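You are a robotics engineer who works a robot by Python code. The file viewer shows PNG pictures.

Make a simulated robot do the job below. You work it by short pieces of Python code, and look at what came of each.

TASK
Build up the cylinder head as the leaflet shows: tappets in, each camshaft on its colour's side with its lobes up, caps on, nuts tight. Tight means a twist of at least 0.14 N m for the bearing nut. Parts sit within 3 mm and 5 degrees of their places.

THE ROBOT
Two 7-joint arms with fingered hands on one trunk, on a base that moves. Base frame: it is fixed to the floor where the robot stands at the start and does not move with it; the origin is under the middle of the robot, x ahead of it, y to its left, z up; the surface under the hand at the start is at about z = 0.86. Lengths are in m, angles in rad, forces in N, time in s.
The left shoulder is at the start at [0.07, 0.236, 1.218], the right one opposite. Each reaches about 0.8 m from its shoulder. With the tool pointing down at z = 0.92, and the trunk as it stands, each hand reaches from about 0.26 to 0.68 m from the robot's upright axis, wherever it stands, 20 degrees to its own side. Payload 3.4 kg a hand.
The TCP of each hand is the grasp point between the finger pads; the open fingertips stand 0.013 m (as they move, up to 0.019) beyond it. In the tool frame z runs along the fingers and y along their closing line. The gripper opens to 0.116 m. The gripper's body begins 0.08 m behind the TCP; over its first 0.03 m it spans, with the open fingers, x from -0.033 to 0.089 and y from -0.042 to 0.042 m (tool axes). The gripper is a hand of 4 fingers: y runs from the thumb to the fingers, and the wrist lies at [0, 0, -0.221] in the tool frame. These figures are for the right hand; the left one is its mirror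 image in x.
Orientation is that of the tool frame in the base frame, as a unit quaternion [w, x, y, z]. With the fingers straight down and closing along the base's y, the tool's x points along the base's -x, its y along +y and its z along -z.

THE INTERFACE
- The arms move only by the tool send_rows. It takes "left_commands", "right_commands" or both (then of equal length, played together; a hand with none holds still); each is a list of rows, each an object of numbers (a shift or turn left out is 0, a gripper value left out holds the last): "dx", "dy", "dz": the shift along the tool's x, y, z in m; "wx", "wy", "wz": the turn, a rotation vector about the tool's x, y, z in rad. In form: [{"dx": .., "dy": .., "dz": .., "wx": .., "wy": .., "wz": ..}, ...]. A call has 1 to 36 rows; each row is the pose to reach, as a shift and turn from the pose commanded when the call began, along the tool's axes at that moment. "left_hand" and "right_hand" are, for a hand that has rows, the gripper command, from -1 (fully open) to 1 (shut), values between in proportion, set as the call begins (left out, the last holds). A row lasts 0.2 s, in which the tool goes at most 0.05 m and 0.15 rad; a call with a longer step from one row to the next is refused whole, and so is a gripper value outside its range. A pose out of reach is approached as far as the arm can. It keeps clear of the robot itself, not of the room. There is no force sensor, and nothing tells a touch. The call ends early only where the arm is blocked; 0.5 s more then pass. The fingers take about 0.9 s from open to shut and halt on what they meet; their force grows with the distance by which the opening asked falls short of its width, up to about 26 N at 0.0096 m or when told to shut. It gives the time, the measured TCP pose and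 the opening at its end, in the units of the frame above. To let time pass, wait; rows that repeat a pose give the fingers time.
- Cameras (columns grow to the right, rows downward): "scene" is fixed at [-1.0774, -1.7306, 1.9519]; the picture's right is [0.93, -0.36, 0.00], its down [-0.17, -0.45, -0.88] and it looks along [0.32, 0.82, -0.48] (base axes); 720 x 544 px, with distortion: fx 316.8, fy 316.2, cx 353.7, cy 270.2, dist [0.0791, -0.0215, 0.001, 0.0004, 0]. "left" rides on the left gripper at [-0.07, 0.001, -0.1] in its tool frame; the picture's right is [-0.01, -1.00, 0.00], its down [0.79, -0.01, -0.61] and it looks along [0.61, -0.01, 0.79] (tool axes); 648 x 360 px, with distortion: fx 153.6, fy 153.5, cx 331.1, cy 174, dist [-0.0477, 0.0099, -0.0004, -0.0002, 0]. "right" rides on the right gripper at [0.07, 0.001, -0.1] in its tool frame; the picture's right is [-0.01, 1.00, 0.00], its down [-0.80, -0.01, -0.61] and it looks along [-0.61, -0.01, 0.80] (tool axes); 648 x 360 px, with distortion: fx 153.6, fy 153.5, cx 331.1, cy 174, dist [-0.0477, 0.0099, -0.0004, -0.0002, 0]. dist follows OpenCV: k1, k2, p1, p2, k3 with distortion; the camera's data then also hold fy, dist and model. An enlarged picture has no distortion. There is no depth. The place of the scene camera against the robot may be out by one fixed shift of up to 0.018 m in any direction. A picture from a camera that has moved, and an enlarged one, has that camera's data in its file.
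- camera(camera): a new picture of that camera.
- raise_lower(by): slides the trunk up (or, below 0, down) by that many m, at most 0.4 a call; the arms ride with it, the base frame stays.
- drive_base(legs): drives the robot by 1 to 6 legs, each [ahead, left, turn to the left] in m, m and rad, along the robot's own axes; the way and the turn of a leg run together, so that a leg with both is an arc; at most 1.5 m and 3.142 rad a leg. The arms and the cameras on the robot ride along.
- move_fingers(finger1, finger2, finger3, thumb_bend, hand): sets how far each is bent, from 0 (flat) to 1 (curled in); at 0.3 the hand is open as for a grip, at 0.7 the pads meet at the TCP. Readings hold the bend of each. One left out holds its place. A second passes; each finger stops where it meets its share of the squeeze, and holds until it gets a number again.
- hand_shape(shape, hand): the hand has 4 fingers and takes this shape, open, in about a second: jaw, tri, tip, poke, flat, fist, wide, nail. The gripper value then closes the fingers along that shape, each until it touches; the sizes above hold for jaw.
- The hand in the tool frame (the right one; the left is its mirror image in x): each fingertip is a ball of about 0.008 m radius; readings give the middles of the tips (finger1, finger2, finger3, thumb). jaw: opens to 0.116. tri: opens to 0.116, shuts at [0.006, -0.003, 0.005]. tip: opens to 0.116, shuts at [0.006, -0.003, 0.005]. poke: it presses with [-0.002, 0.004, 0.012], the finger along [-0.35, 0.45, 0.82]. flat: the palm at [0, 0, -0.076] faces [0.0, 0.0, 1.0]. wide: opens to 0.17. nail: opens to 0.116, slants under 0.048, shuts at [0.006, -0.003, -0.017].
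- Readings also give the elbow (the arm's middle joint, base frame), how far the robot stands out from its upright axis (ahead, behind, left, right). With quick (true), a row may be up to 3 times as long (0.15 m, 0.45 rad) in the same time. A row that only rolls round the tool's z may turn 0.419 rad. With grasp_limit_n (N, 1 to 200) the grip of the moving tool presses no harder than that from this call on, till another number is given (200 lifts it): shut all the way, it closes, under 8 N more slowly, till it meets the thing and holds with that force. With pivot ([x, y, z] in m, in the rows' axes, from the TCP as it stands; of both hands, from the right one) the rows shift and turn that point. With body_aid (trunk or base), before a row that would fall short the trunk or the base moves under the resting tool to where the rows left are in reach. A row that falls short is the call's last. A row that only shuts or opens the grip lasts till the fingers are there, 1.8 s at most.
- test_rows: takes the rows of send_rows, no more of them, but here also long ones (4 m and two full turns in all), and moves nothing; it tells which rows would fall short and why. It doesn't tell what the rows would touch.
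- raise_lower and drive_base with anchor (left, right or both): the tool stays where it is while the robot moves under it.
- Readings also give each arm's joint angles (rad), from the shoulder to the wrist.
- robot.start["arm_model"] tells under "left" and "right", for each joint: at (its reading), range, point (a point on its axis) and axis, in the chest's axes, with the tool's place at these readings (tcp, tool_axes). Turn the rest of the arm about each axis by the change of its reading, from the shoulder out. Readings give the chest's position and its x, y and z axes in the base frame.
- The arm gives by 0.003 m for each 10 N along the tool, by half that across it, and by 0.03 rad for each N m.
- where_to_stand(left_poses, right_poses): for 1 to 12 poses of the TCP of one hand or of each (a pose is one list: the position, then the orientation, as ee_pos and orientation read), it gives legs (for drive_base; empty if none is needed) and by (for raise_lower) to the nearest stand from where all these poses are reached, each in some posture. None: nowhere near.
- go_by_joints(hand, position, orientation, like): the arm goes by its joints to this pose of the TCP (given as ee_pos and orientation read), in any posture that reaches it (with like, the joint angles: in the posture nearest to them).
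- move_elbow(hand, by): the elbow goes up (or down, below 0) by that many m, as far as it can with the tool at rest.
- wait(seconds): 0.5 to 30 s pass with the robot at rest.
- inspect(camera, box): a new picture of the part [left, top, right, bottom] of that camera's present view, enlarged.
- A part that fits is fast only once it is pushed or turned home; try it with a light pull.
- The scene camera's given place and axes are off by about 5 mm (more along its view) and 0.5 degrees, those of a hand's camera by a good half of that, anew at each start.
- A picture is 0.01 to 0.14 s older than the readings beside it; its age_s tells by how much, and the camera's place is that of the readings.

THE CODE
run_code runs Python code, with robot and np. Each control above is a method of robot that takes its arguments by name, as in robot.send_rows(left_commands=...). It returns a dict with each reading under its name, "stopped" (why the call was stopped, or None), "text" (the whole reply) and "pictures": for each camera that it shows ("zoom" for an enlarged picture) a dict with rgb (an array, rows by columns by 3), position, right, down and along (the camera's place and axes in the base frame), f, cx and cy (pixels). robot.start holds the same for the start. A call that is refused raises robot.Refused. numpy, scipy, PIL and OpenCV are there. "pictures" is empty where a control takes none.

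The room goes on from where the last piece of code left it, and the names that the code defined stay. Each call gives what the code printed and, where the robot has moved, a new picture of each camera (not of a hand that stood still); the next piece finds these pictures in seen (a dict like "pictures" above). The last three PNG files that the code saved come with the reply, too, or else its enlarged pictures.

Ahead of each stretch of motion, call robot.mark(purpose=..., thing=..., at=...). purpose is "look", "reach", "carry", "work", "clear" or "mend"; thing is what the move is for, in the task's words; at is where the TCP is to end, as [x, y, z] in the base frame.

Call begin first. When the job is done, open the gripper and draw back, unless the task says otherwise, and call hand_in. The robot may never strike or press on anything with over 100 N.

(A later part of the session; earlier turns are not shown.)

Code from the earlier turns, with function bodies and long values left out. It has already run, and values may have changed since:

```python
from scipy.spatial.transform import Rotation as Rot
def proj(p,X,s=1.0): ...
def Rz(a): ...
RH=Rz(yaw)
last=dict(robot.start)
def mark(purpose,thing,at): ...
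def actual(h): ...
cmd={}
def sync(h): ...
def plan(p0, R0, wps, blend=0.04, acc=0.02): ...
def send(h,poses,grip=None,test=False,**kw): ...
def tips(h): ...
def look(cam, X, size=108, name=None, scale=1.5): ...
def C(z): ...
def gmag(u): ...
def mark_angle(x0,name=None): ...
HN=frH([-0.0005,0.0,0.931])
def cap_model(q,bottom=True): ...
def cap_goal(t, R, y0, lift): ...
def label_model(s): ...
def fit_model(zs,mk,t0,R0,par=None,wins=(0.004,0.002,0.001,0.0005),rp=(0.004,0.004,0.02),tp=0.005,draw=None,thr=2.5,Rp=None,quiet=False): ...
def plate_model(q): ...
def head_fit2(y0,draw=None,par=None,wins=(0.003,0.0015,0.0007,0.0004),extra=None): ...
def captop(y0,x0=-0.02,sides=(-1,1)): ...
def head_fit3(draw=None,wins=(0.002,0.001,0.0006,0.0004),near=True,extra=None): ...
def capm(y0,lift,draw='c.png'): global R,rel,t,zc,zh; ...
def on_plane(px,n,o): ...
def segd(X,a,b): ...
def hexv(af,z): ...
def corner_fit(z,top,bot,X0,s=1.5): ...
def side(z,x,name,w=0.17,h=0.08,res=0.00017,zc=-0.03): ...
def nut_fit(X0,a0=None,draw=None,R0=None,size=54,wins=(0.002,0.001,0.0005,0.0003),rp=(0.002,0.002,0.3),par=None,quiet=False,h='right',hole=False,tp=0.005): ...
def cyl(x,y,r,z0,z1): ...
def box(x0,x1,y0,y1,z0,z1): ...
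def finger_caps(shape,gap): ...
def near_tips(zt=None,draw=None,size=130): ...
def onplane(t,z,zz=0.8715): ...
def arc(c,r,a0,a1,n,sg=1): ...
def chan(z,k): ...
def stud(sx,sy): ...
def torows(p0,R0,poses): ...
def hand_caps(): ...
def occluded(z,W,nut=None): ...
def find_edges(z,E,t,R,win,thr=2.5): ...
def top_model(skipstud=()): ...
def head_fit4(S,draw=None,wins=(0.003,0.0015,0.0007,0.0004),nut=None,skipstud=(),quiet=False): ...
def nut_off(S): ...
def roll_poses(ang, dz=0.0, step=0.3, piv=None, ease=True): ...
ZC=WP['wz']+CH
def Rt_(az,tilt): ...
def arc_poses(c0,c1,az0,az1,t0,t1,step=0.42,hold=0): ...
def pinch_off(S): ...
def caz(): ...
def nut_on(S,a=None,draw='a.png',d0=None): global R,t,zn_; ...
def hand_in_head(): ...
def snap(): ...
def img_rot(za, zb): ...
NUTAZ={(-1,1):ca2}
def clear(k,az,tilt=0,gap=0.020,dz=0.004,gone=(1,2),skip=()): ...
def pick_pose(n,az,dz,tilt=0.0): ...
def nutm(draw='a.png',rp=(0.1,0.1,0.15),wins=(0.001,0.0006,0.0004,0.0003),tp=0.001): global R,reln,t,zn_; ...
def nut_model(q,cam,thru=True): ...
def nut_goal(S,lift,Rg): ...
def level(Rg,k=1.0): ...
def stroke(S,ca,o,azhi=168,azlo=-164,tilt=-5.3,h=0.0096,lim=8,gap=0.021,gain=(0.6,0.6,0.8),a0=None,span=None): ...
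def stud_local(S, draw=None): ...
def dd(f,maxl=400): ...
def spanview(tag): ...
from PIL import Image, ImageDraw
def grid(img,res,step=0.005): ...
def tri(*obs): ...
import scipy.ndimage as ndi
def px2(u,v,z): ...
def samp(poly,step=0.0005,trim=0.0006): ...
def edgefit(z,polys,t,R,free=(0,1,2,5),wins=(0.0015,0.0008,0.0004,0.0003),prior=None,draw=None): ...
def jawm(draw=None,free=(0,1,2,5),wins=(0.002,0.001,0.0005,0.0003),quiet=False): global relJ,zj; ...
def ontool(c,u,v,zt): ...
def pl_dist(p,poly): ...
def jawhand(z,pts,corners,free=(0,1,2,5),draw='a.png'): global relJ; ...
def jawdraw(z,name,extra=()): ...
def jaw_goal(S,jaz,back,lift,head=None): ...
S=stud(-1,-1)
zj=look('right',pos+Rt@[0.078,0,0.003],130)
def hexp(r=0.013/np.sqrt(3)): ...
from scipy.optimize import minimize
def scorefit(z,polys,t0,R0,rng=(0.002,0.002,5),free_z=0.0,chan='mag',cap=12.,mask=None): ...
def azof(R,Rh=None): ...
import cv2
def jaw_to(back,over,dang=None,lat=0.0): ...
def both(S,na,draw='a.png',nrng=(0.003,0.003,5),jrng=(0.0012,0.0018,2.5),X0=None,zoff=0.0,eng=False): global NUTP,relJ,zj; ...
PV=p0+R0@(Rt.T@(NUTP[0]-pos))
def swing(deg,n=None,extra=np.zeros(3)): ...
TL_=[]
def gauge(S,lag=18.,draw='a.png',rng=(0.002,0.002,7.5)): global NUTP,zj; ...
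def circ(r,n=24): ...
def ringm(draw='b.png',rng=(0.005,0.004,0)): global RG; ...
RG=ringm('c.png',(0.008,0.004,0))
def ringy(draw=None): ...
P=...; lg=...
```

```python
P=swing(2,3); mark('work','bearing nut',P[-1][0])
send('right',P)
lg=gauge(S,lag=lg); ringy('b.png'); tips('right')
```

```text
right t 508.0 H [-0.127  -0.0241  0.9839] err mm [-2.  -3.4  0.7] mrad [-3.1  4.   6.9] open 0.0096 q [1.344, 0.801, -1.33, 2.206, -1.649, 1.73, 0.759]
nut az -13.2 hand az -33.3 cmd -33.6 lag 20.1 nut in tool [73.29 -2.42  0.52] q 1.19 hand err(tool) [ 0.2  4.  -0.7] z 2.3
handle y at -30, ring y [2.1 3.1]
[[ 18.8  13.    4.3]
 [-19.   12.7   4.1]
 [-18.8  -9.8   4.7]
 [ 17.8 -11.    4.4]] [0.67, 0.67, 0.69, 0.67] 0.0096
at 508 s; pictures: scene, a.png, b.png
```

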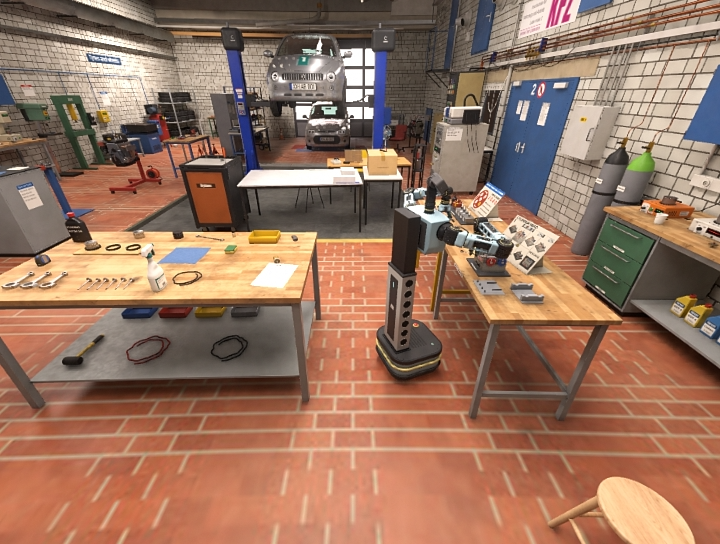

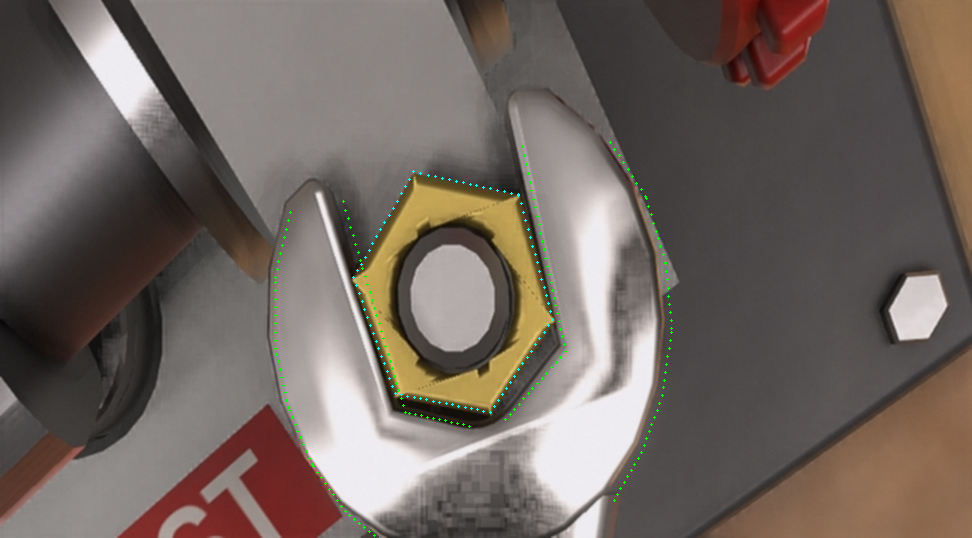

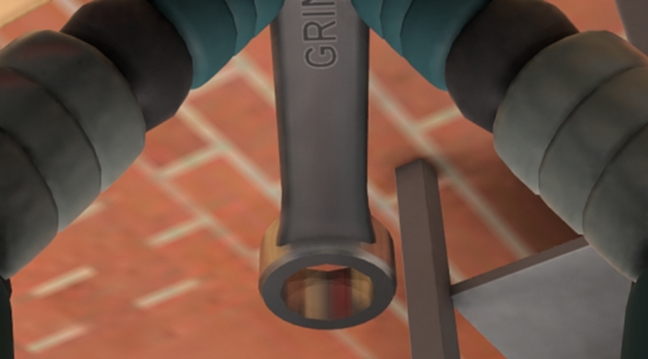

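```python
BOX=(281,108,385,166); BOX2=(281,158,385,216)
def gshot():
    out=[]
    for bx in (BOX,BOX2):
        z=robot.inspect(camera='right',box=list(bx))['pictures']['zoom']; z['cam']='right'; out.append(z)
    return out
G=[('D',gshot())]
Image.fromarray(np.vstack([z['rgb'] for z in G[0][1]])).resize((972,1080),Image.LANCZOS).save('c.png')
print([ (z['rgb'].shape,z['f'],z['cx'],z['cy']) for z in G[0][1]])
```

```text
[((359, 648, 3), 935.5, 311.9, 407.8), ((359, 648, 3), 943.5, 311.8, 98.5)]
at 508 s; pictures: c.png
```

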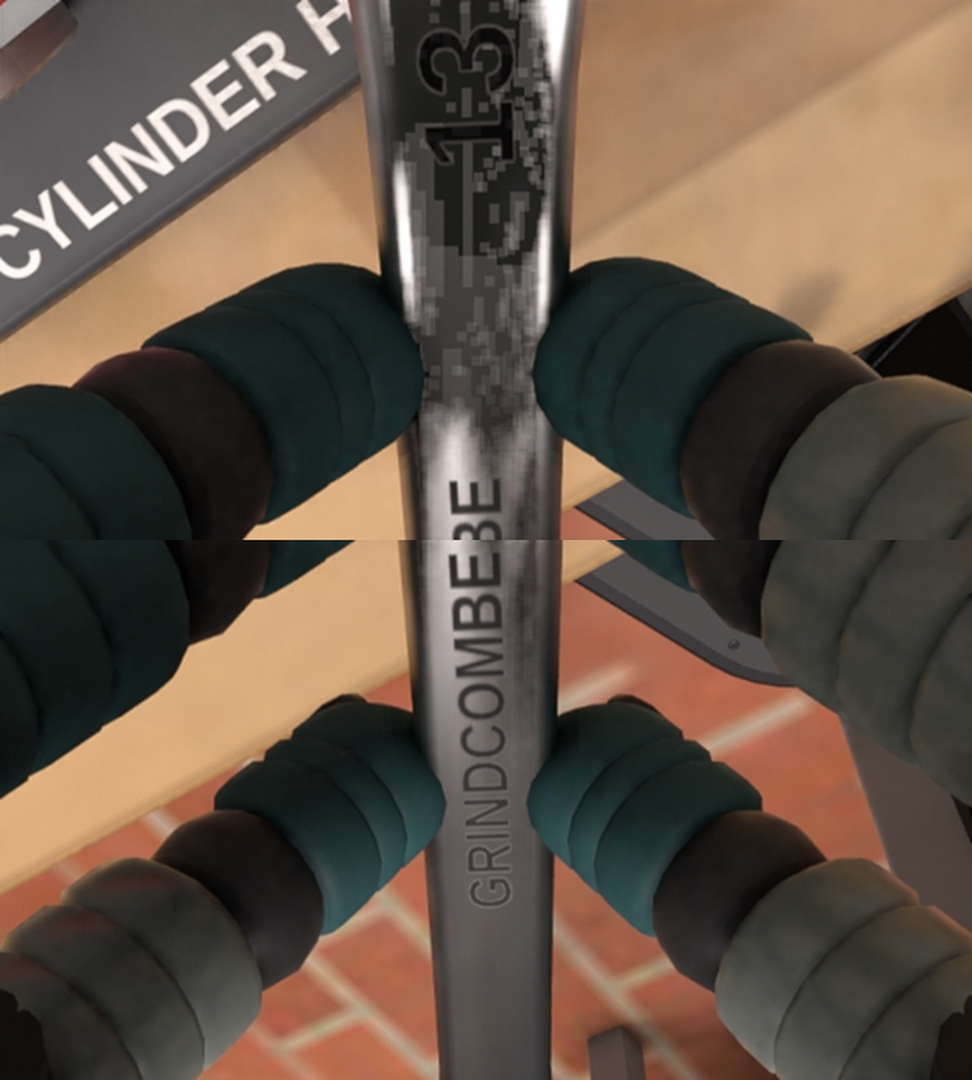

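```python
PATCH={'13':(0,283,347,13,113),'nl':(0,205,268,200,285),'nr':(0,372,440,195,285),'combe':(1,294,340,6,135),'grind':(1,305,346,135,250),'fl':(1,215,285,128,215),'fr':(1,360,432,130,215)}
def feat(z):
    g=np.log(z['rgb'].astype(np.float32).mean(2)+6)
    h=np.abs(ndi.gaussian_filter(g,1.0)-ndi.gaussian_filter(g,3.0)); return np.sqrt(h/(ndi.gaussian_filter(h,12)+1e-3)).astype(np.float32)
def gcmp(A,B,m=22):
    FA=[feat(z) for z in A]; FB=[np.pad(feat(z),m,mode='edge') for z in B]; out={}; qs={}
    for k,(i,x0,x1,y0,y1) in PATCH.items():
        r=cv2.matchTemplate(FB[i][y0:y1+2*m,x0:x1+2*m],FA[i][y0:y1,x0:x1],cv2.TM_CCOEFF_NORMED)
        y,x=np.unravel_index(np.argmax(r[1:-1,1:-1]),(r.shape[0]-2,r.shape[1]-2)); y+=1; x+=1
        sx=0.5*(r[y,x-1]-r[y,x+1])/(r[y,x-1]-2*r[y,x]+r[y,x+1])
        xt={'13':0.04,'nl':0.019,'nr':0.019,'combe':-0.003,'grind':-0.025,'fl':-0.019,'fr':-0.019}[k]
        dep=(0.07-xt)*0.61+0.1*0.795
        out[k]=(x+sx-m)*dep/940*1000; qs[k]=(round(float(r[y,x]),2),int(y-m))
    xs=np.array([40,-3,-25.]); co=np.polyfit(xs,[out['13'],out['combe'],out['grind']],1)
    d1=np.polyval(co,19)-(out['nl']+out['nr'])/2; d2=np.polyval(co,-19)-(out['fl']+out['fr'])/2
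    print({k:round(float(v),2) for k,v in out.items()},qs)
    print('pad shift near %.3f far %.3f mm -> torque index %.1f | shaft near %.3f far %.3f index %.1f'%(d1,d2,d1*54+d2*92,np.polyval(co,19),np.polyval(co,-19),np.polyval(co,19)*54+np.polyval(co,-19)*92))
    return out
P=swing(18); mark('work','bearing nut',P[-1][0])
send('right',P)
lg=gauge(S,lag=lg); ringy(); tips('right')
G.append(('E',gshot())); gcmp(G[0][1],G[-1][1]);
```

```text
right t 509.8 H [-0.1112 -0.0064  0.9843] err mm [-1.4 -2.9  1.1] mrad [1.4 4.3 3.6] open 0.0095 q [1.344, 0.74, -1.325, 2.114, -1.663, 1.735, 1.042]
nut az -30.5 hand az -51.4 cmd -51.6 lag 21.0 nut in tool [73.19 -3.41  0.71] q 1.26 hand err(tool) [ 1.4  2.9 -1. ] z 2.6
handle y at -30, ring y [3.4 4.2]
[[ 18.8  13.    4.3]
 [-19.   12.7   4.1]
 [-19.   -9.4   3.8]
 [ 17.8 -11.    4.4]] [0.67, 0.67, 0.69, 0.67] 0.0095
{'13': -0.48, 'nl': -0.12, 'nr': -0.0, 'combe': 0.08, 'grind': 0.39, 'fl': 0.14, 'fr': 0.28} {'13': (0.39, 0), 'nl': (0.67, 1), 'nr': (0.58, 1), 'combe': (0.82, 0), 'grind': (0.78, 0), 'fl': (0.77, -1), 'fr': (0.86, 0)}
pad shift near -0.139 far 0.092 mm -> torque index 0.9 | shaft near -0.202 far 0.303 index 17.0
at 510 s; pictures: scene, right, a.png
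```

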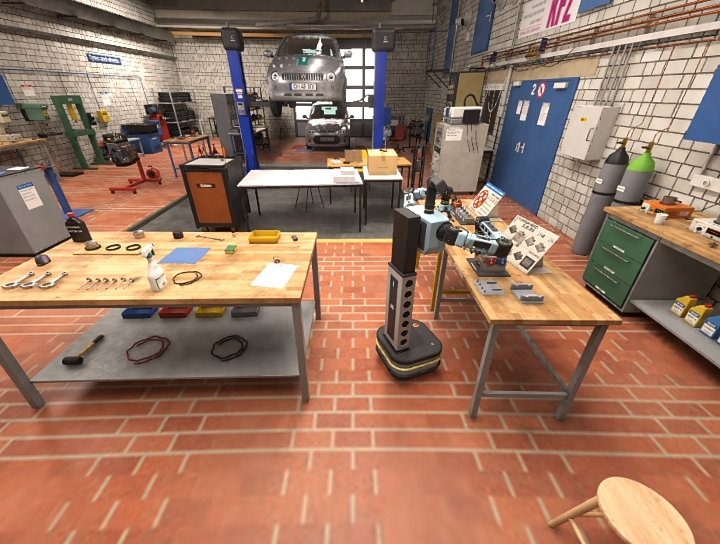

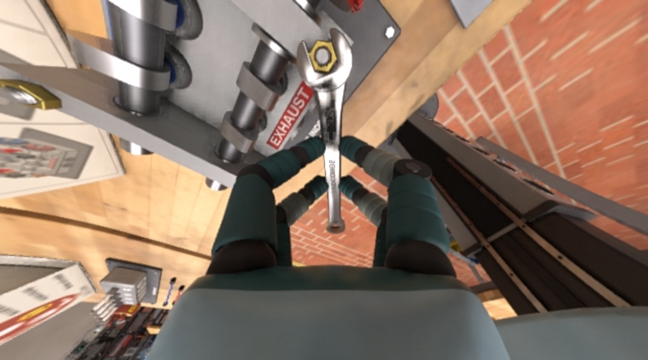

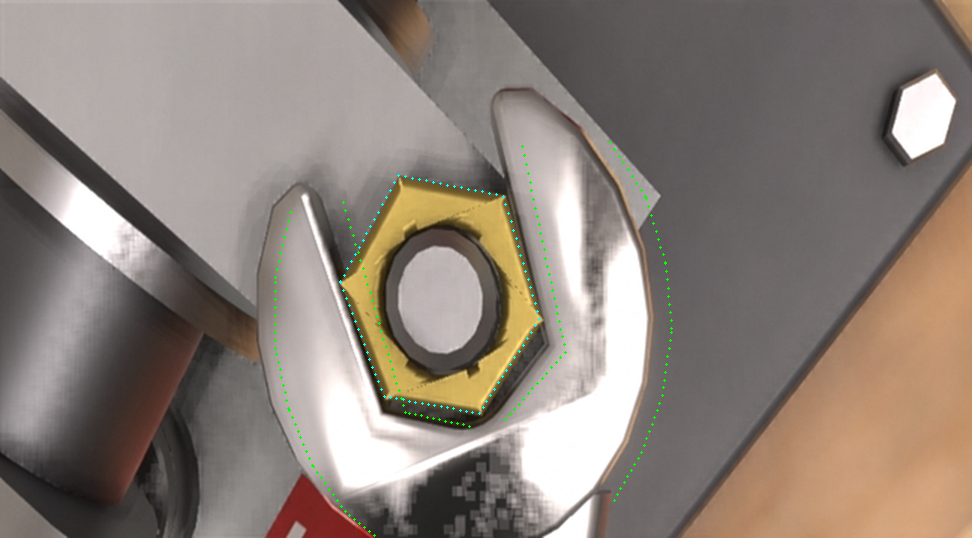

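```python
def slide_off(lg,ny0=-0.0022,back=0.0165,up=0.0,ang0=16.6):
    pos,Rt=actual('right'); p0,R0=cmd['right']; nt=Rt.T@(NUTP[0]-pos)
    Pn=p0+R0@nt; da=lg-ang0; R1=Rz(np.radians(da))@R0; nt1=np.array([nt[0],ny0,nt[2]])
    p1=Pn-R1@nt1; dj=R1@np.array([np.cos(np.radians(ang0)),-np.sin(np.radians(ang0)),0])
    P=[((p0+p1)/2,Rz(np.radians(da/2))@R0),(p1,R1)]+[(p1-dj*back*u,R1) for u in (0.08,0.3,0.62,0.9,1.0)]
    return P
P=slide_off(lg); mark('clear','bearing nut',P[-1][0])
send('right',P)
G.append(('F',gshot())); 
print('loaded E against free F'); gcmp(G[-1][1],G[1][1]); print('loaded D against free F'); gcmp(G[-1][1],G[0][1])
ringy()
relJ=(np.array([0.07207,-0.0018,0.00443]),np.diag([1,-1,-1.])@Rz(np.radians(16.3)))
d=both(S,-30.5); tips('right')
```

```text
right t 512.5 H [-0.1286  0.0012  0.9822] err mm [-1.3 -0.7 -1. ] mrad [-1.6 -3.4 -3.5] open 0.01 q [1.344, 0.712, -1.332, 2.152, -1.672, 1.74, 1.038]
loaded E against free F
{'13': 0.4, 'nl': 0.57, 'nr': 0.47, 'combe': 1.11, 'grind': 1.47, 'fl': 1.05, 'fr': 1.02} {'13': (0.48, 0), 'nl': (0.6, 3), 'nr': (0.66, 0), 'combe': (0.87, -1), 'grind': (0.86, -1), 'fl': (0.77, 1), 'fr': (0.8, -4)}
pad shift near 0.227 far 0.333 mm -> torque index 42.9 | shaft near 0.747 far 1.369 index 166.3
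loaded D against free F
{'13': 0.89, 'nl': 0.72, 'nr': 0.46, 'combe': 1.03, 'grind': 1.07, 'fl': 0.84, 'fr': 0.74} {'13': (0.38, 0), 'nl': (0.62, 2), 'nr': (0.57, -1), 'combe': (0.82, -1), 'grind': (0.78, -1), 'fl': (0.79, 1), 'fr': (0.79, -4)}
pad shift near 0.368 far 0.265 mm -> torque index 44.2 | shaft near 0.954 far 1.058 index 148.9
handle y at -30, ring y [1.15 1.95]
jaw in tool [71.8  -3.2   4.43] ang 18.21 1.45 | nut H [-65.  -61.3 983.3] az -29.2 1.25
nut in jaw mm [16.8  -4.04  5.12] jaw az -29.2 nut-jaw angle 0.0 jaw over cap 0.8 | hand az -47.5 cmd -47.3 nut in tool [89.02 -4.62 -0.69]
[[ 19.6  11.8   4.4]
 [-18.3  12.    2.9]
 [-18.8 -10.3   4.6]
 [ 19.3 -12.2   3.8]] [0.68, 0.68, 0.69, 0.67] 0.01
at 513 s; pictures: scene, right, a.png
```

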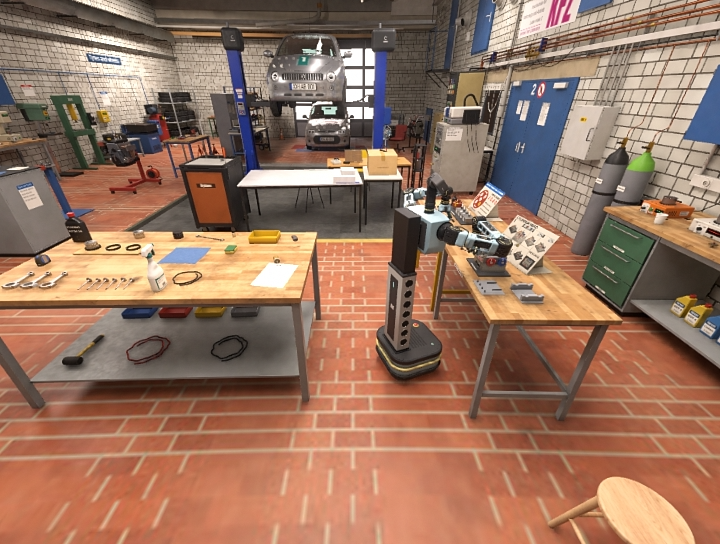

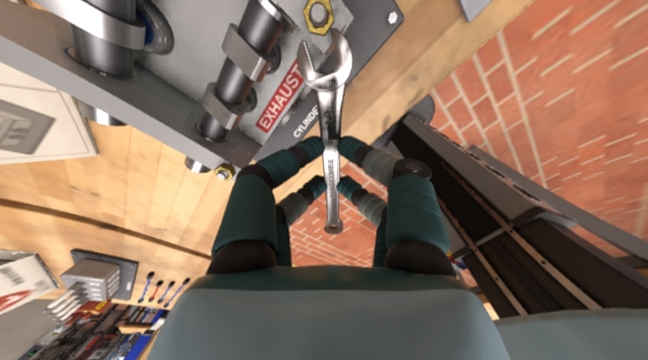

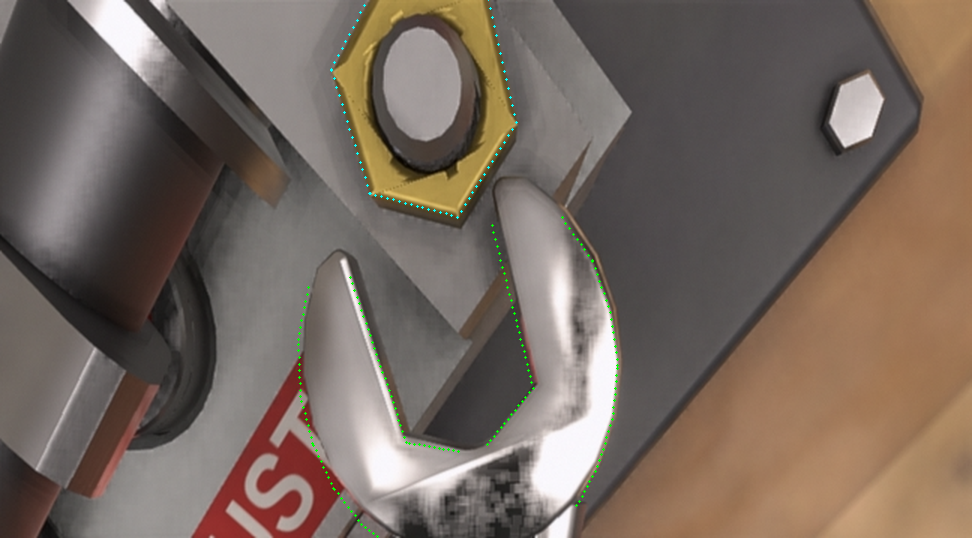

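```python
def scorefit(z,polys,t0,R0,rng=(0.002,0.002,5),free_z=0.0,chan='mag',cap=12.):
    c=C(z); Hh,Ww=z['rgb'].shape[:2]; im=z['rgb'].astype(float)
    if chan=='yel': im=(im[...,0]+im[...,1])[...,None]/2-im[...,2:3]
    PT=[samp(p,0.0004,0.0004) for p in polys]; P=np.vstack([a for a,b in PT]); T=np.vstack([b for a,b in PT])
    uv=proj(c,t0+P@R0.T); d=proj(c,t0+(P+0.0005*T)@R0.T)-uv; d/=np.linalg.norm(d,axis=1)[:,None]; nn=np.c_[-d[:,1],d[:,0]]
    ins=(uv[:,0]>2)&(uv[:,0]<Ww-3)&(uv[:,1]>8)&(uv[:,1]<Hh-3); P=P[ins]; nn=nn[ins]
    def pose(x): return t0+R0@np.array([x[0],x[1],0])*1e-3,R0@Rz(np.radians(x[2] if len(x)>2 else 0))
    def mk(sig):
        gx=np.stack([ndi.gaussian_filter(im[...,k],sig,order=(0,1)) for k in range(im.shape[2])],-1)*sig*2.5
        gy=np.stack([ndi.gaussian_filter(im[...,k],sig,order=(1,0)) for k in range(im.shape[2])],-1)*sig*2.5
        def f(x):
            t,R=pose(x); u=proj(c,t+P@R.T); mx=u[:,0].astype(np.float32)[None]; my=u[:,1].astype(np.float32)[None]
            a=cv2.remap(gx,mx,my,cv2.INTER_LINEAR).reshape(len(P),-1); b=cv2.remap(gy,mx,my,cv2.INTER_LINEAR).reshape(len(P),-1)
            g=np.linalg.norm(a*nn[:,:1]+b*nn[:,1:],axis=1); h=np.linalg.norm(a*nn[:,1:]-b*nn[:,:1],axis=1)
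            return -np.mean(np.log1p(np.maximum(g-h,0)/cap))
        return f
    f=mk(1.8)
    G_=[(a,b,w)[:3 if rng[2] else 2] for a in np.arange(-rng[0]*1e3,rng[0]*1e3+.01,0.3) for b in np.arange(-rng[1]*1e3,rng[1]*1e3+.01,0.3) for w in np.arange(-rng[2],rng[2]+.01,2.5)]
    x=np.array(min(G_,key=f),float)
    for sig in (1.8,1.0):
        f=mk(sig); st=np.diag([0.15,0.15,1.0][:len(x)])
        s=minimize(f,x,method='Nelder-Mead',options=dict(initial_simplex=np.vstack([x,x+st]),xatol=0.01,fatol=1e-4)); x=s.x
    return (*pose(x),round(-s.fun,2))
def measure(S,na,**kw):
    global relJ
    ry=ringy()[1]
    ang=14.9+np.degrees((ry-(relJ[0][1]+0.001))/0.148)
    relJ=(relJ[0],np.diag([1,-1,-1.])@Rz(np.radians(ang)))
    return both(S,na,jrng=(0.0009,0.0018,0),**kw)
d=measure(S,-30,draw='c.png')
NUTAZ[(-1,-1)]=azof(NUTP[1])%60
S=stud(-1,1); JA=NUTAZ[(-1,1)]
sync('right'); p0,R0=cmd['right']
pg,Rg=jaw_goal(S,JA,0.0195,0.004)
wps=[(p0+[0,0,0.02],R0,0.015),(pg+[0,0,0.02],Rg,0.04,0.13),(pg,Rg,0.008)]
P=plan(p0,R0,wps,0.012,0.012)
r=send('right',P+[jaw_goal(S,JA,0,0.001),jaw_goal(S,JA-60,0,0.001)],test=True)
assert 'every row' in r['text']
mark('carry','spanner',pg)
send('right',P)
d=measure(S,JA,nrng=(0.004,0.004,5))
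```

```text
handle y at -30, ring y [1.15 1.95]
jaw in tool [71.87 -3.24  4.43] ang 16.51 1.39 | nut H [-65.  -61.3 983.3] az -29.2 1.24
nut in jaw mm [16.84 -3.56  5.12] jaw az -31.0 nut-jaw angle 1.7 jaw over cap 0.8 | hand az -47.5 cmd -47.3 nut in tool [89.03 -4.62 -0.69]
14 every row is in reach
right fingertips at the last pose, as now bent (base frame): [[0.452, -0.11, 0.979], [0.45, -0.072, 0.98], [0.472, -0.071, 0.979], [0.476, -0.109, 0.979]]
right t 515.5 H [-0.1554  0.0631  0.9862] err mm [0.1 0.2 0.6] mrad [-1.5  6.7 -2.1] open 0.01 q [1.382, 0.464, -1.372, 2.018, -1.67, 1.744, 0.435]
handle y at -30, ring y [1.05 7.3 ]
jaw in tool [72.31 -2.52  4.43] ang 18.60 1.31 | nut H [-64.1  63.  983.3] az 12.1 1.36
nut in jaw mm [19.8   1.02  2.05] jaw az 12.4 nut-jaw angle -0.3 jaw over cap 4.1 | hand az -6.2 cmd -6.1 nut in tool [90.75 -9.81  2.38]
at 515 s; pictures: scene, right, c.png, a.png
```

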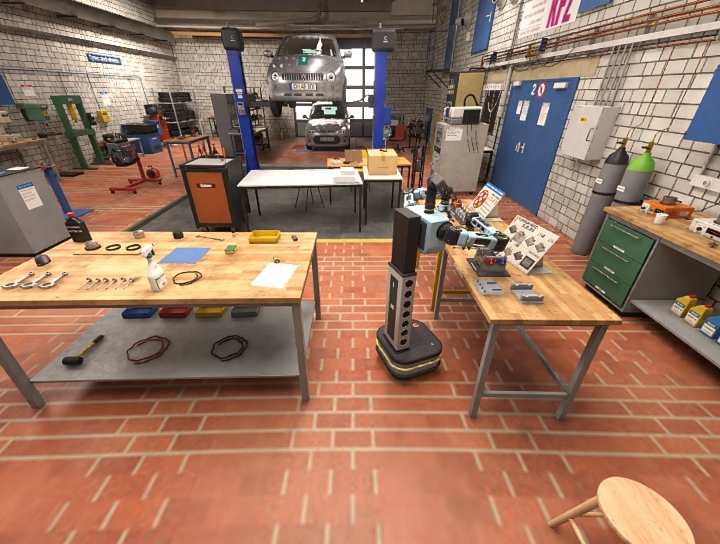

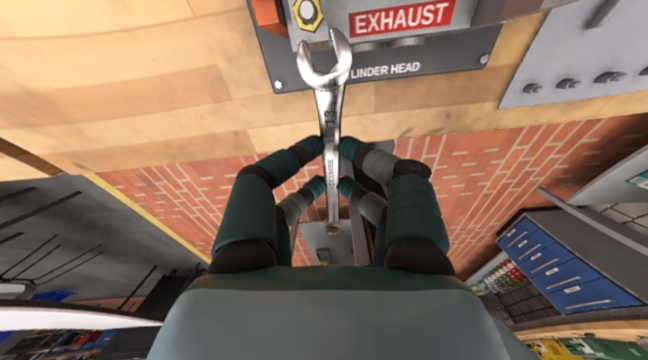

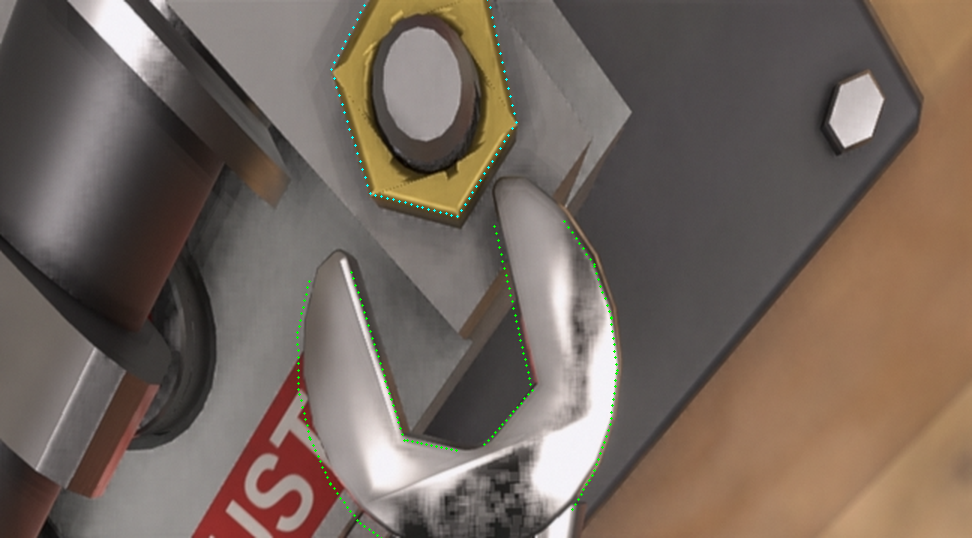

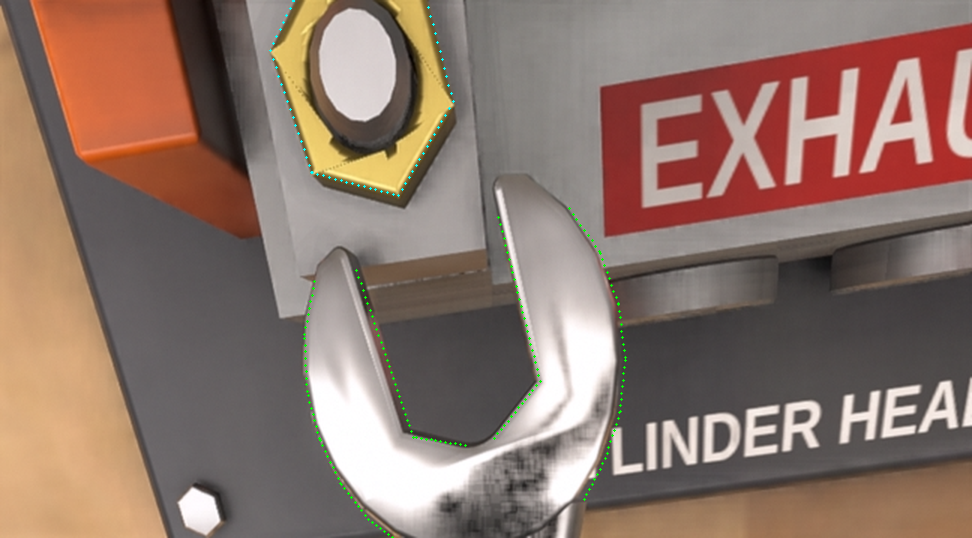

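```python
relJ=(relJ[0],np.diag([1,-1,-1.])@Rz(np.radians(16.3)))
d=both(S,12,jrng=(0.0009,0.0012,0),draw='c.png')
G0=gshot()
def slide_on(over=0.0014,back=0.001):
    p0,R0=cmd['right']
    p1,Rg=jaw_to(0.0152,over); pg,_=jaw_to(back,over)
    P=[((p0+p1)/2,Rot.from_matrix(np.array([R0,Rg])).mean().as_matrix()),(p1,Rg)]+[(p1+(pg-p1)*u,Rg) for u in (0.06,0.18,0.38,0.64,0.88,1.0)]
    mark('work','bearing nut',pg); send('right',P)
slide_on()
lg=gauge(S,lag=16.3,rng=(0.004,0.003,5)); tips('right')
```

```text
jaw in tool [72.41 -2.67  4.43] ang 16.30 1.36 | nut H [-64.1  63.  983.3] az 11.6 1.31
nut in jaw mm [19.6   1.7   2.05] jaw az 10.1 nut-jaw angle 1.5 jaw over cap 4.1 | hand az -6.2 cmd -6.1 nut in tool [90.75 -9.81  2.38]
right t 517.4 H [-0.1373  0.0667  0.9843] err mm [0.3 0.8 1.3] mrad [-2.1  7.4 -0.1] open 0.0099 q [1.386, 0.468, -1.374, 1.958, -1.677, 1.737, 0.347]
nut az 11.7 hand az -4.6 cmd -4.6 lag 16.3 nut in tool [73.18 -3.12  0.5 ] q 1.36 hand err(tool) [ 0.2 -0.8 -1.3] z 2.6
[[ 19.6  11.8   4.4]
 [-18.3  12.    2.9]
 [-18.8 -10.3   4.6]
 [ 17.4 -12.7   3.9]] [0.68, 0.68, 0.69, 0.67] 0.0099
at 517 s; pictures: scene, right, c.png, a.png
```

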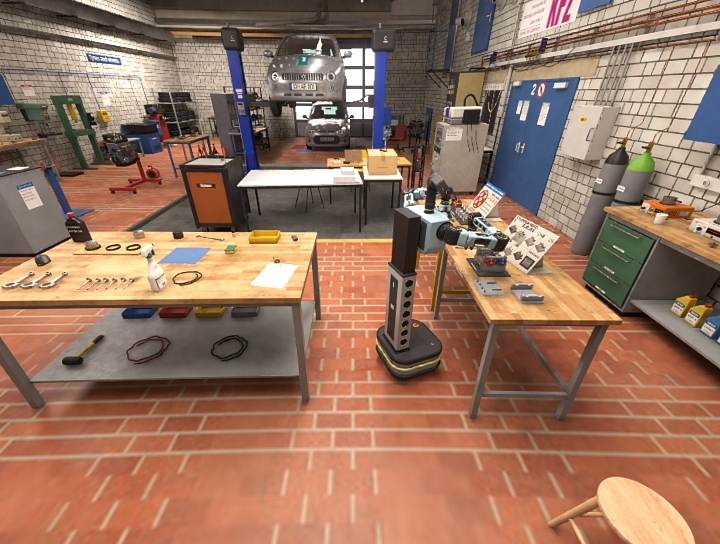

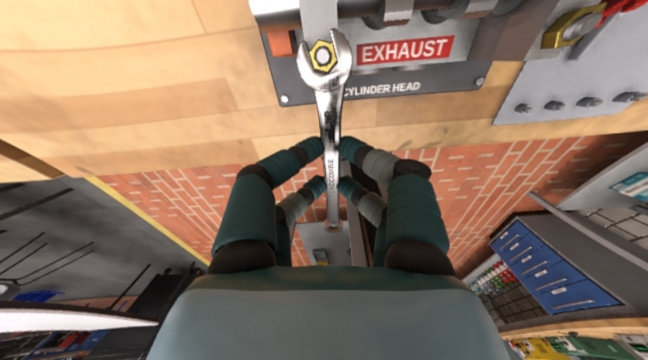

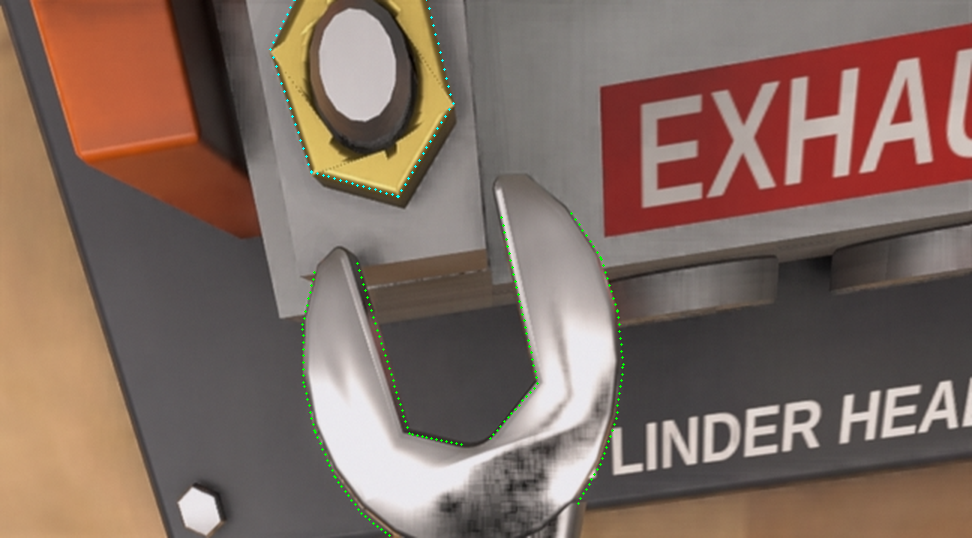

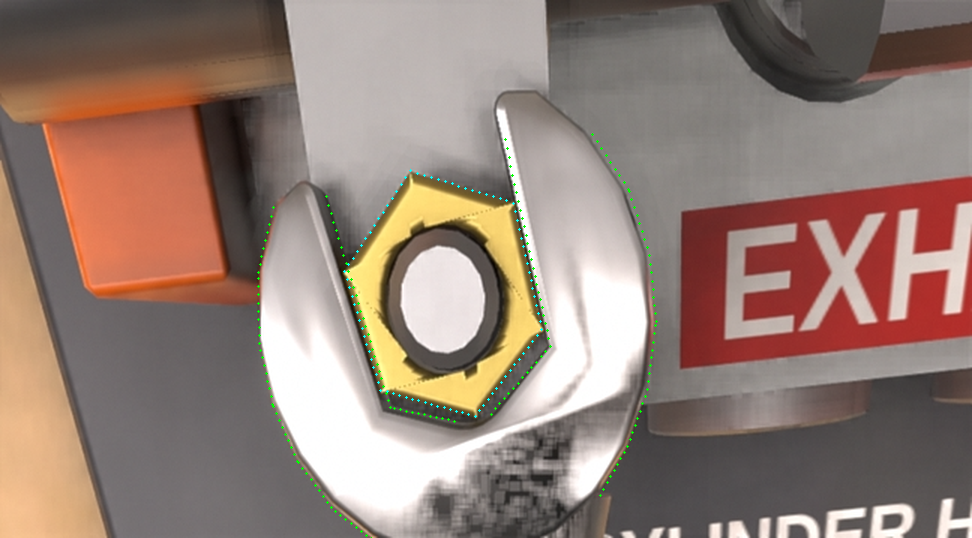

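```python
def setpv():
    global PV
    pos,Rt=actual('right'); p0,R0=cmd['right']; PV=p0+R0@(Rt.T@(NUTP[0]-pos))
setpv()
P=swing(48,n=12,extra=np.array([0,0,-0.0004])); mark('work','bearing nut',P[-1][0])
send('right',P)
lg=gauge(S,lag=19,rng=(0.003,0.003,7.5)); tips('right')
G1=gshot(); gcmp(G0,G1);
```

```text
right t 520.2 H [-0.1128  0.1174  0.9829] err mm [-1.5 -2.   0.3] mrad [1.7 7.9 8.2] open 0.01 q [1.388, 0.291, -1.365, 1.684, -1.723, 1.738, 1.072]
nut az -30.0 hand az -52.1 cmd -52.6 lag 22.1 nut in tool [72.89 -4.98 -0.81] q 1.18 hand err(tool) [ 0.7  2.4 -0.3] z 1.3
[[ 19.6  11.8   4.4]
 [-18.7  13.4   3.6]
 [-18.4  -8.8   3.6]
 [ 17.7 -10.7   4. ]] [0.68, 0.66, 0.7, 0.67] 0.01
{'13': 1.49, 'nl': 0.25, 'nr': 0.22, 'combe': 1.51, 'grind': 2.03, 'fl': 1.47, 'fr': 1.57} {'13': (0.16, 0), 'nl': (0.57, 7), 'nr': (0.65, 0), 'combe': (0.52, 1), 'grind': (0.71, 1), 'fl': (0.69, 3), 'fr': (0.71, -5)}
pad shift near 1.327 far 0.326 mm -> torque index 101.7 | shaft near 1.566 far 1.845 index 254.4
at 520 s; pictures: scene, right, a.png
```

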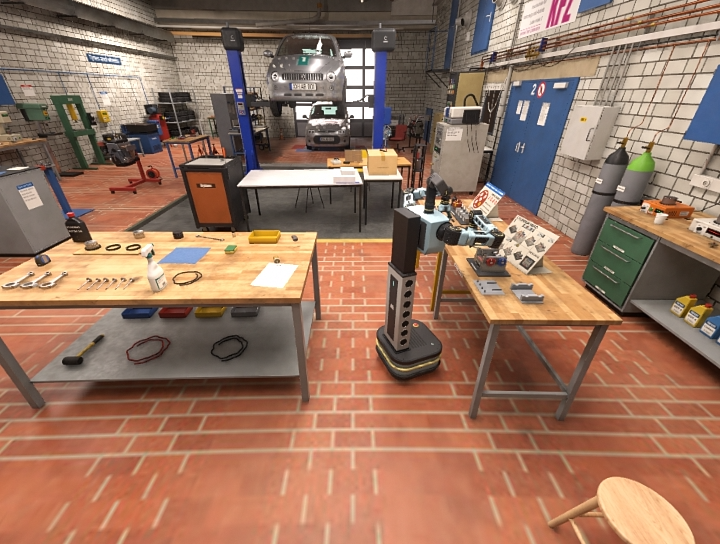

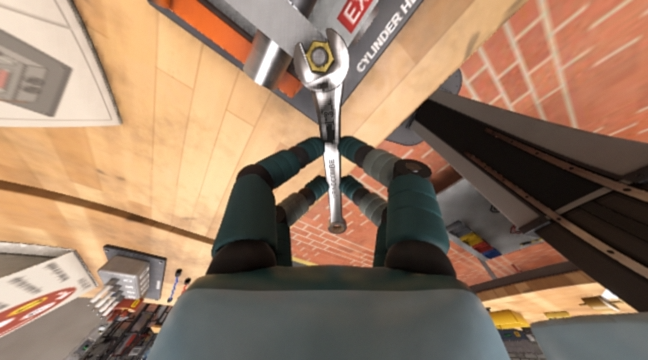

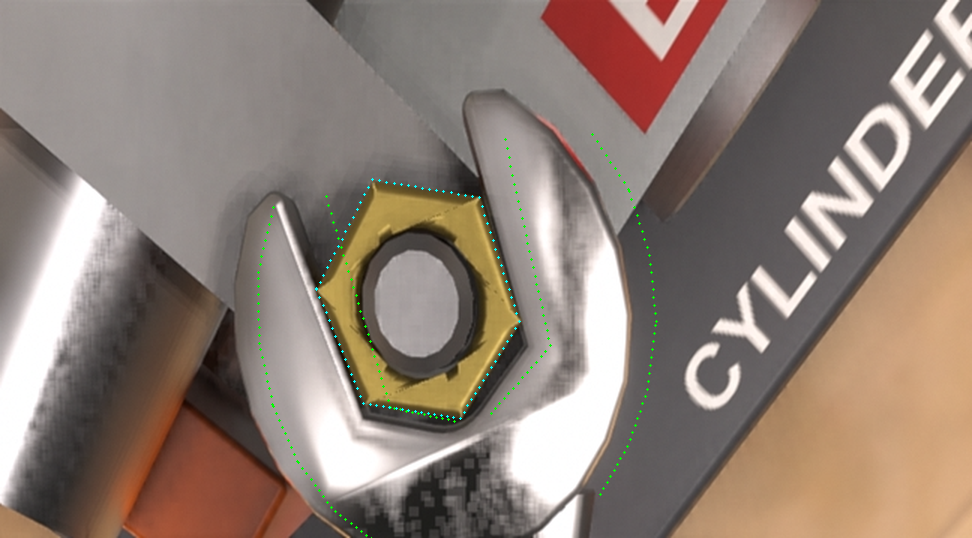

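```python
def slide_off(ang0=17.3,dy=0.0008,back=0.0165):
    p0,R0=cmd['right']; da=(azof(NUTP[1])-ang0-caz()+30)%60-30
    def at(u):
        Q=Rz(np.radians(da*u)); return PV+Q@(p0-PV)+Q@R0[:,1]*dy*u,Q@R0
    p1,R1=at(1); dj=R1@np.array([np.cos(np.radians(ang0)),-np.sin(np.radians(ang0)),0])
    P=[at(0.5),at(1)]+[(p1-dj*back*u,R1) for u in (0.08,0.3,0.62,0.9,1.0)]
    mark('clear','bearing nut',P[-1][0]); print('ease',da); send('right',P)
na=azof(NUTP[1]); ny_loaded=(actual('right')[1].T@(NUTP[0]-actual('right')[0]))
slide_off()
G2=gshot(); gcmp(G2,G1)
relJ=(np.array([0.0722,-0.0035,0.00443]),np.diag([1,-1,-1.])@Rz(np.radians(17.0)))
d=both(S,na,jrng=(0.0009,0.0018,0)); ringy(); tips('right')
```

```text
ease 5.285411090999538
right t 522.0 H [-0.1313  0.1231  0.9826] err mm [-0.1  0.6 -0. ] mrad [-3.1  7.3 -1.5] open 0.0106 q [1.389, 0.267, -1.372, 1.721, -1.717, 1.742, 1.052]
{'13': -1.03, 'nl': -0.21, 'nr': -0.25, 'combe': 0.15, 'grind': 0.89, 'fl': 0.55, 'fr': 0.6} {'13': (0.51, 3), 'nl': (0.62, 4), 'nr': (0.68, 1), 'combe': (0.68, 2), 'grind': (0.74, 1), 'fl': (0.82, 1), 'fr': (0.8, -1)}
pad shift near -0.206 far 0.103 mm -> torque index -1.7 | shaft near -0.437 far 0.679 index 38.9
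jaw in tool [72.24 -2.58  4.43] ang 17.00 1.58 | nut H [-64.7  62.5 983.3] az -28.5 1.26
nut in jaw mm [18.2   0.01  5.4 ] jaw az -30.4 nut-jaw angle 1.9 jaw over cap 0.7 | hand az -47.4 cmd -47.3 nut in tool [89.64 -7.91 -0.97]
handle y at -30, ring y [2.35 3.65]
[[ 19.6  11.8   4.4]
 [-18.9  12.7   4.1]
 [-18.4  -8.8   3.6]
 [ 19.2 -10.6   4.1]] [0.67, 0.67, 0.69, 0.67] 0.0106
at 522 s; pictures: scene, right, a.png
```

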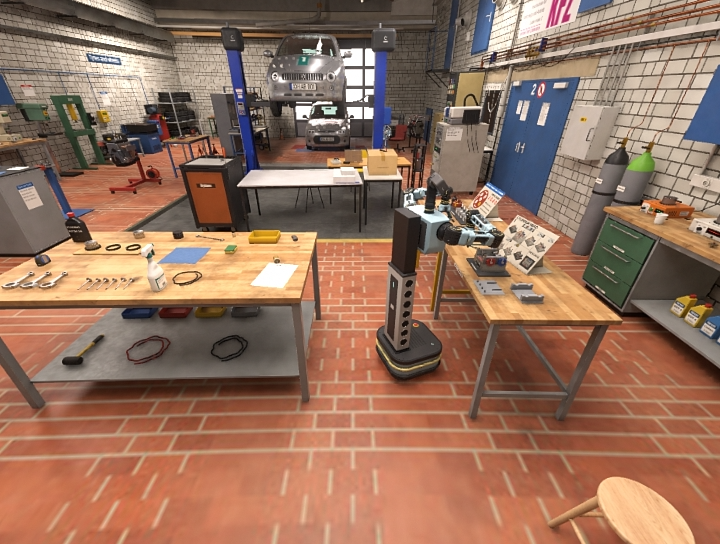

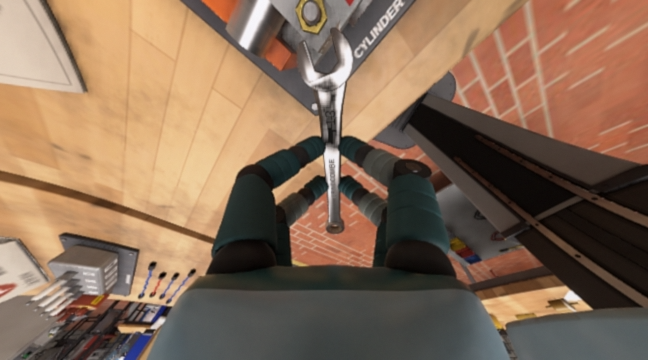

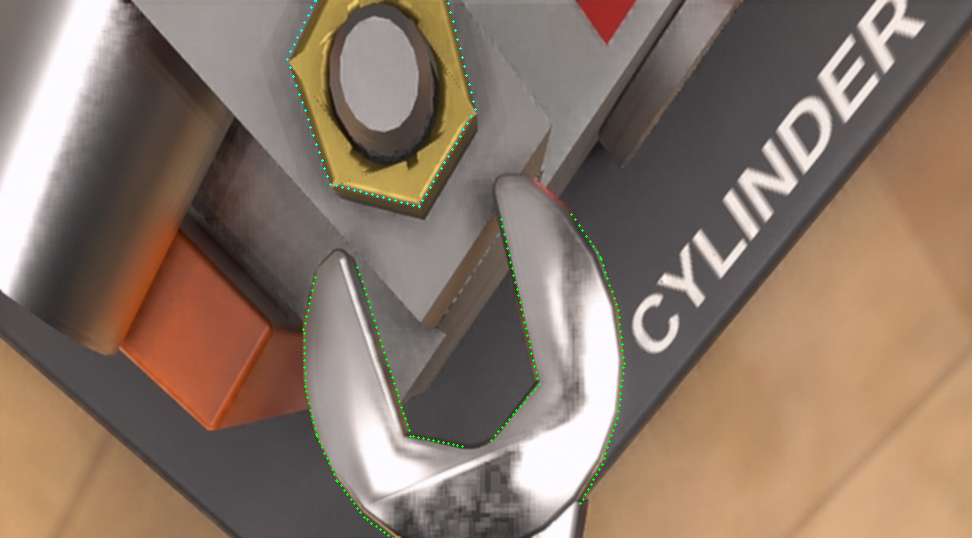

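```python
NUTAZ[(-1,1)]=azof(NUTP[1])%60
S=stud(1,1); JA=NUTAZ[(1,1)]-60
sync('right'); p0,R0=cmd['right']
pg,Rg=jaw_goal(S,JA,0.0195,0.004)
wps=[(p0+[0,0,0.022],R0,0.015),(pg+[0,0,0.02],Rg,0.04,0.13),(pg,Rg,0.008)]
P=plan(p0,R0,wps,0.012,0.012)
r=send('right',P+[jaw_goal(S,JA,0,0.001),jaw_goal(S,JA-40,0,0.001),jaw_goal(S,JA-85,0,0.001)],test=True)
assert 'every row' in r['text']
mark('carry','spanner',pg)
send('right',P)
d=both(S,JA,jrng=(0.0009,0.0012,0),nrng=(0.004,0.004,5)); ringy()
```

```text
13 right hand would fall short: row 13 (row 13: the arm is stretched; short by 0.01 m and 0.122 rad; no clear posture reaches the last pose from here; it does with the base 0.1 m ahead and 0.0 to the left; it does with the tool turned by [0.07, -0.244, 0.0] rad about the base axes; with body_aid the robot looks for a place from which the rows are in reach)
right fingertips at the last pose, as now bent (base frame): [[0.636, -0.178, 0.98], [0.672, -0.166, 0.98], [0.679, -0.187, 0.98], [0.643, -0.2, 0.98]]
Traceback (most recent call last):
  File "code244", line 8, in <module>
    assert 'every row' in r['text']
           ^^^^^^^^^^^^^^^^^^^^^^^^
AssertionError
at 522 s; pictures: scene
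```

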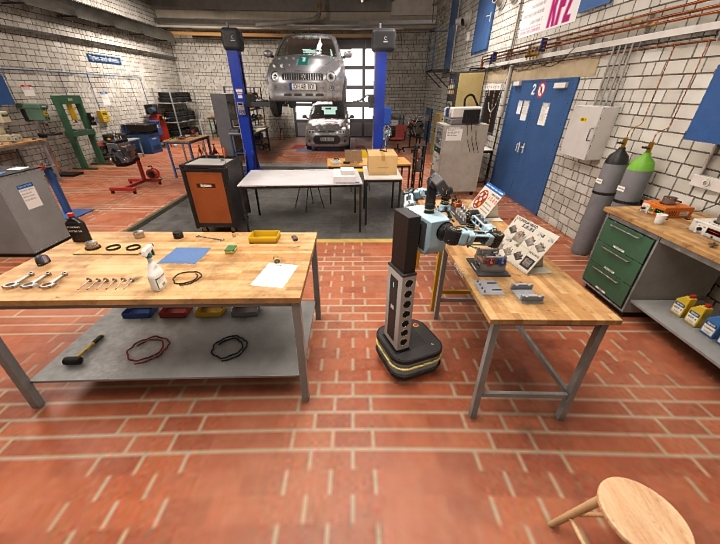

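```python
for a in (50,60,70):
    r=robot.test_rows(right_commands=torows(p0,R0,[P[-1],jaw_goal(S,JA,0,0.001),jaw_goal(S,JA-a/2,0,0.001),jaw_goal(S,JA-a,0,0.001)])); print(a,r['text'][:160].replace('\n',' '))
S2=stud(1,-1)
for ja in (-85.1,-145.1):
  for a in (30,45,60):
    r=robot.test_rows(right_commands=torows(p0,R0,[jaw_goal(S2,-70,0,0.03),jaw_goal(S2,ja,0.02,0.004),jaw_goal(S2,ja,0,0.001),jaw_goal(S2,ja-a/2,0,0.001),jaw_goal(S2,ja-a,0,0.001)])); print(ja,a,r['text'][:200].replace('\n',' '))
print(last['stands out'], last['robot x, y, heading'], last['chest position'], last['trunk travel left (down, up)'], last['right_elbow'])
```

```text
50 every row is in reach right fingertips at the last pose, as now bent (base frame): [[0.611, -0.157, 0.98], [0.633, -0.126, 0.98], [0.651, -0.14, 0.98], [0.629, 
60 every row is in reach right fingertips at the last pose, as now bent (base frame): [[0.619, -0.161, 0.98], [0.647, -0.135, 0.98], [0.662, -0.152, 0.98], [0.635,
70 every row is in reach right fingertips at the last pose, as now bent (base frame): [[0.627, -0.167, 0.98], [0.659, -0.146, 0.98], [0.67, -0.165, 0.98], [0.639, 
-85.1 30 every row is in reach right fingertips at the last pose, as now bent (base frame): [[0.586, -0.287, 0.98], [0.619, -0.269, 0.98], [0.629, -0.288, 0.98], [0.597, -0.307, 0.98]]
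-85.1 45 every row is in reach right fingertips at the last pose, as now bent (base frame): [[0.594, -0.299, 0.979], [0.631, -0.29, 0.98], [0.636, -0.311, 0.98], [0.599, -0.321, 0.979]]
-85.1 60 every row is in reach right fingertips at the last pose, as now bent (base frame): [[0.599, -0.312, 0.979], [0.637, -0.313, 0.98], [0.636, -0.335, 0.98], [0.598, -0.335, 0.979]]
-145.1 30 every row is in reach right fingertips at the last pose, as now bent (base frame): [[0.598, -0.341, 0.979], [0.63, -0.361, 0.979], [0.618, -0.379, 0.979], [0.585, -0.36, 0.979]]
-145.1 45 every row is in reach right fingertips at the last pose, as now bent (base frame): [[0.592, -0.354, 0.979], [0.618, -0.381, 0.979], [0.601, -0.396, 0.979], [0.575, -0.369, 0.979]]
-145.1 60 every row is in reach right fingertips at the last pose, as now bent (base frame): [[0.582, -0.365, 0.979], [0.601, -0.398, 0.979], [0.581, -0.408, 0.979], [0.562, -0.375, 0.979]]
[0.47, 0.263, 0.544, 0.338] [0.0189, -0.0969, -0.001] [0.021, -0.0936, 1.2022] [-0.708, 0.232] [0.3594, -0.3769, 1.1591]
at 522 s; pictures: scene
```

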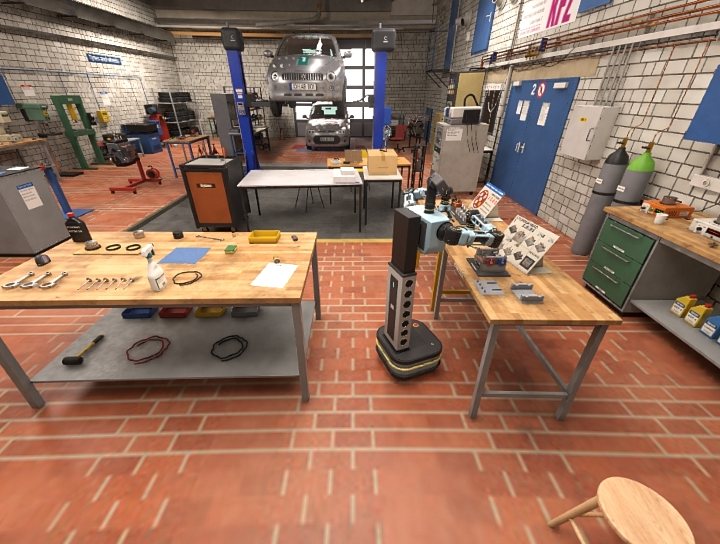

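```python
S=stud(1,-1); JA=NUTAZ[(1,-1)]-120
sync('right'); p0,R0=cmd['right']
pg,Rg=jaw_goal(S,JA-3,0.0150,0.0215)
wps=[(p0+[0,0,0.03],R0,0.02),(pg+[0,0,0.012],Rg,0.04,0.13),(pg,Rg,0.008)]
P=plan(p0,R0,wps,0.012,0.012)
r=send('right',P+[jaw_goal(S,JA,0,0.001),jaw_goal(S,JA-40,0,0.001),jaw_goal(S,JA-80,0,0.001)],test=True)
assert 'every row' in r['text']
mark('carry','spanner',pg)
send('right',P)
d=both(S,JA,jrng=(0.0009,0.0012,0),nrng=(0.004,0.004,5)); ringy()
pos,Rt=actual('right')
look('right',pos+Rt@[-0.02,0,0.01],130,'b.png');
```

```text
17 every row is in reach
right fingertips at the last pose, as now bent (base frame): [[0.6, -0.331, 0.979], [0.635, -0.345, 0.98], [0.627, -0.365, 0.979], [0.591, -0.352, 0.979]]
right t 525.2 H [0.0816 0.0229 1.0042] err mm [ 2.2 -0.5  1. ] mrad [ 3.2 -1.8  3.1] open 0.0106 q [1.496, 0.482, -1.363, 1.229, -1.693, 1.707, 1.363]
jaw in tool [72.2  -3.16  4.43] ang 17.00 1.59 | nut H [ 63.8 -61.3 983.3] az -85.2 1.19
nut in jaw mm [ 13.61  -2.79 -16.17] jaw az -87.9 nut-jaw angle 2.7 jaw over cap 22.2 | hand az -104.9 cmd -105.1 nut in tool [86.03 -4.47 20.6 ]
handle y at -30, ring y [6.7  3.65]
at 525 s; pictures: scene, right, a.png, b.png
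```

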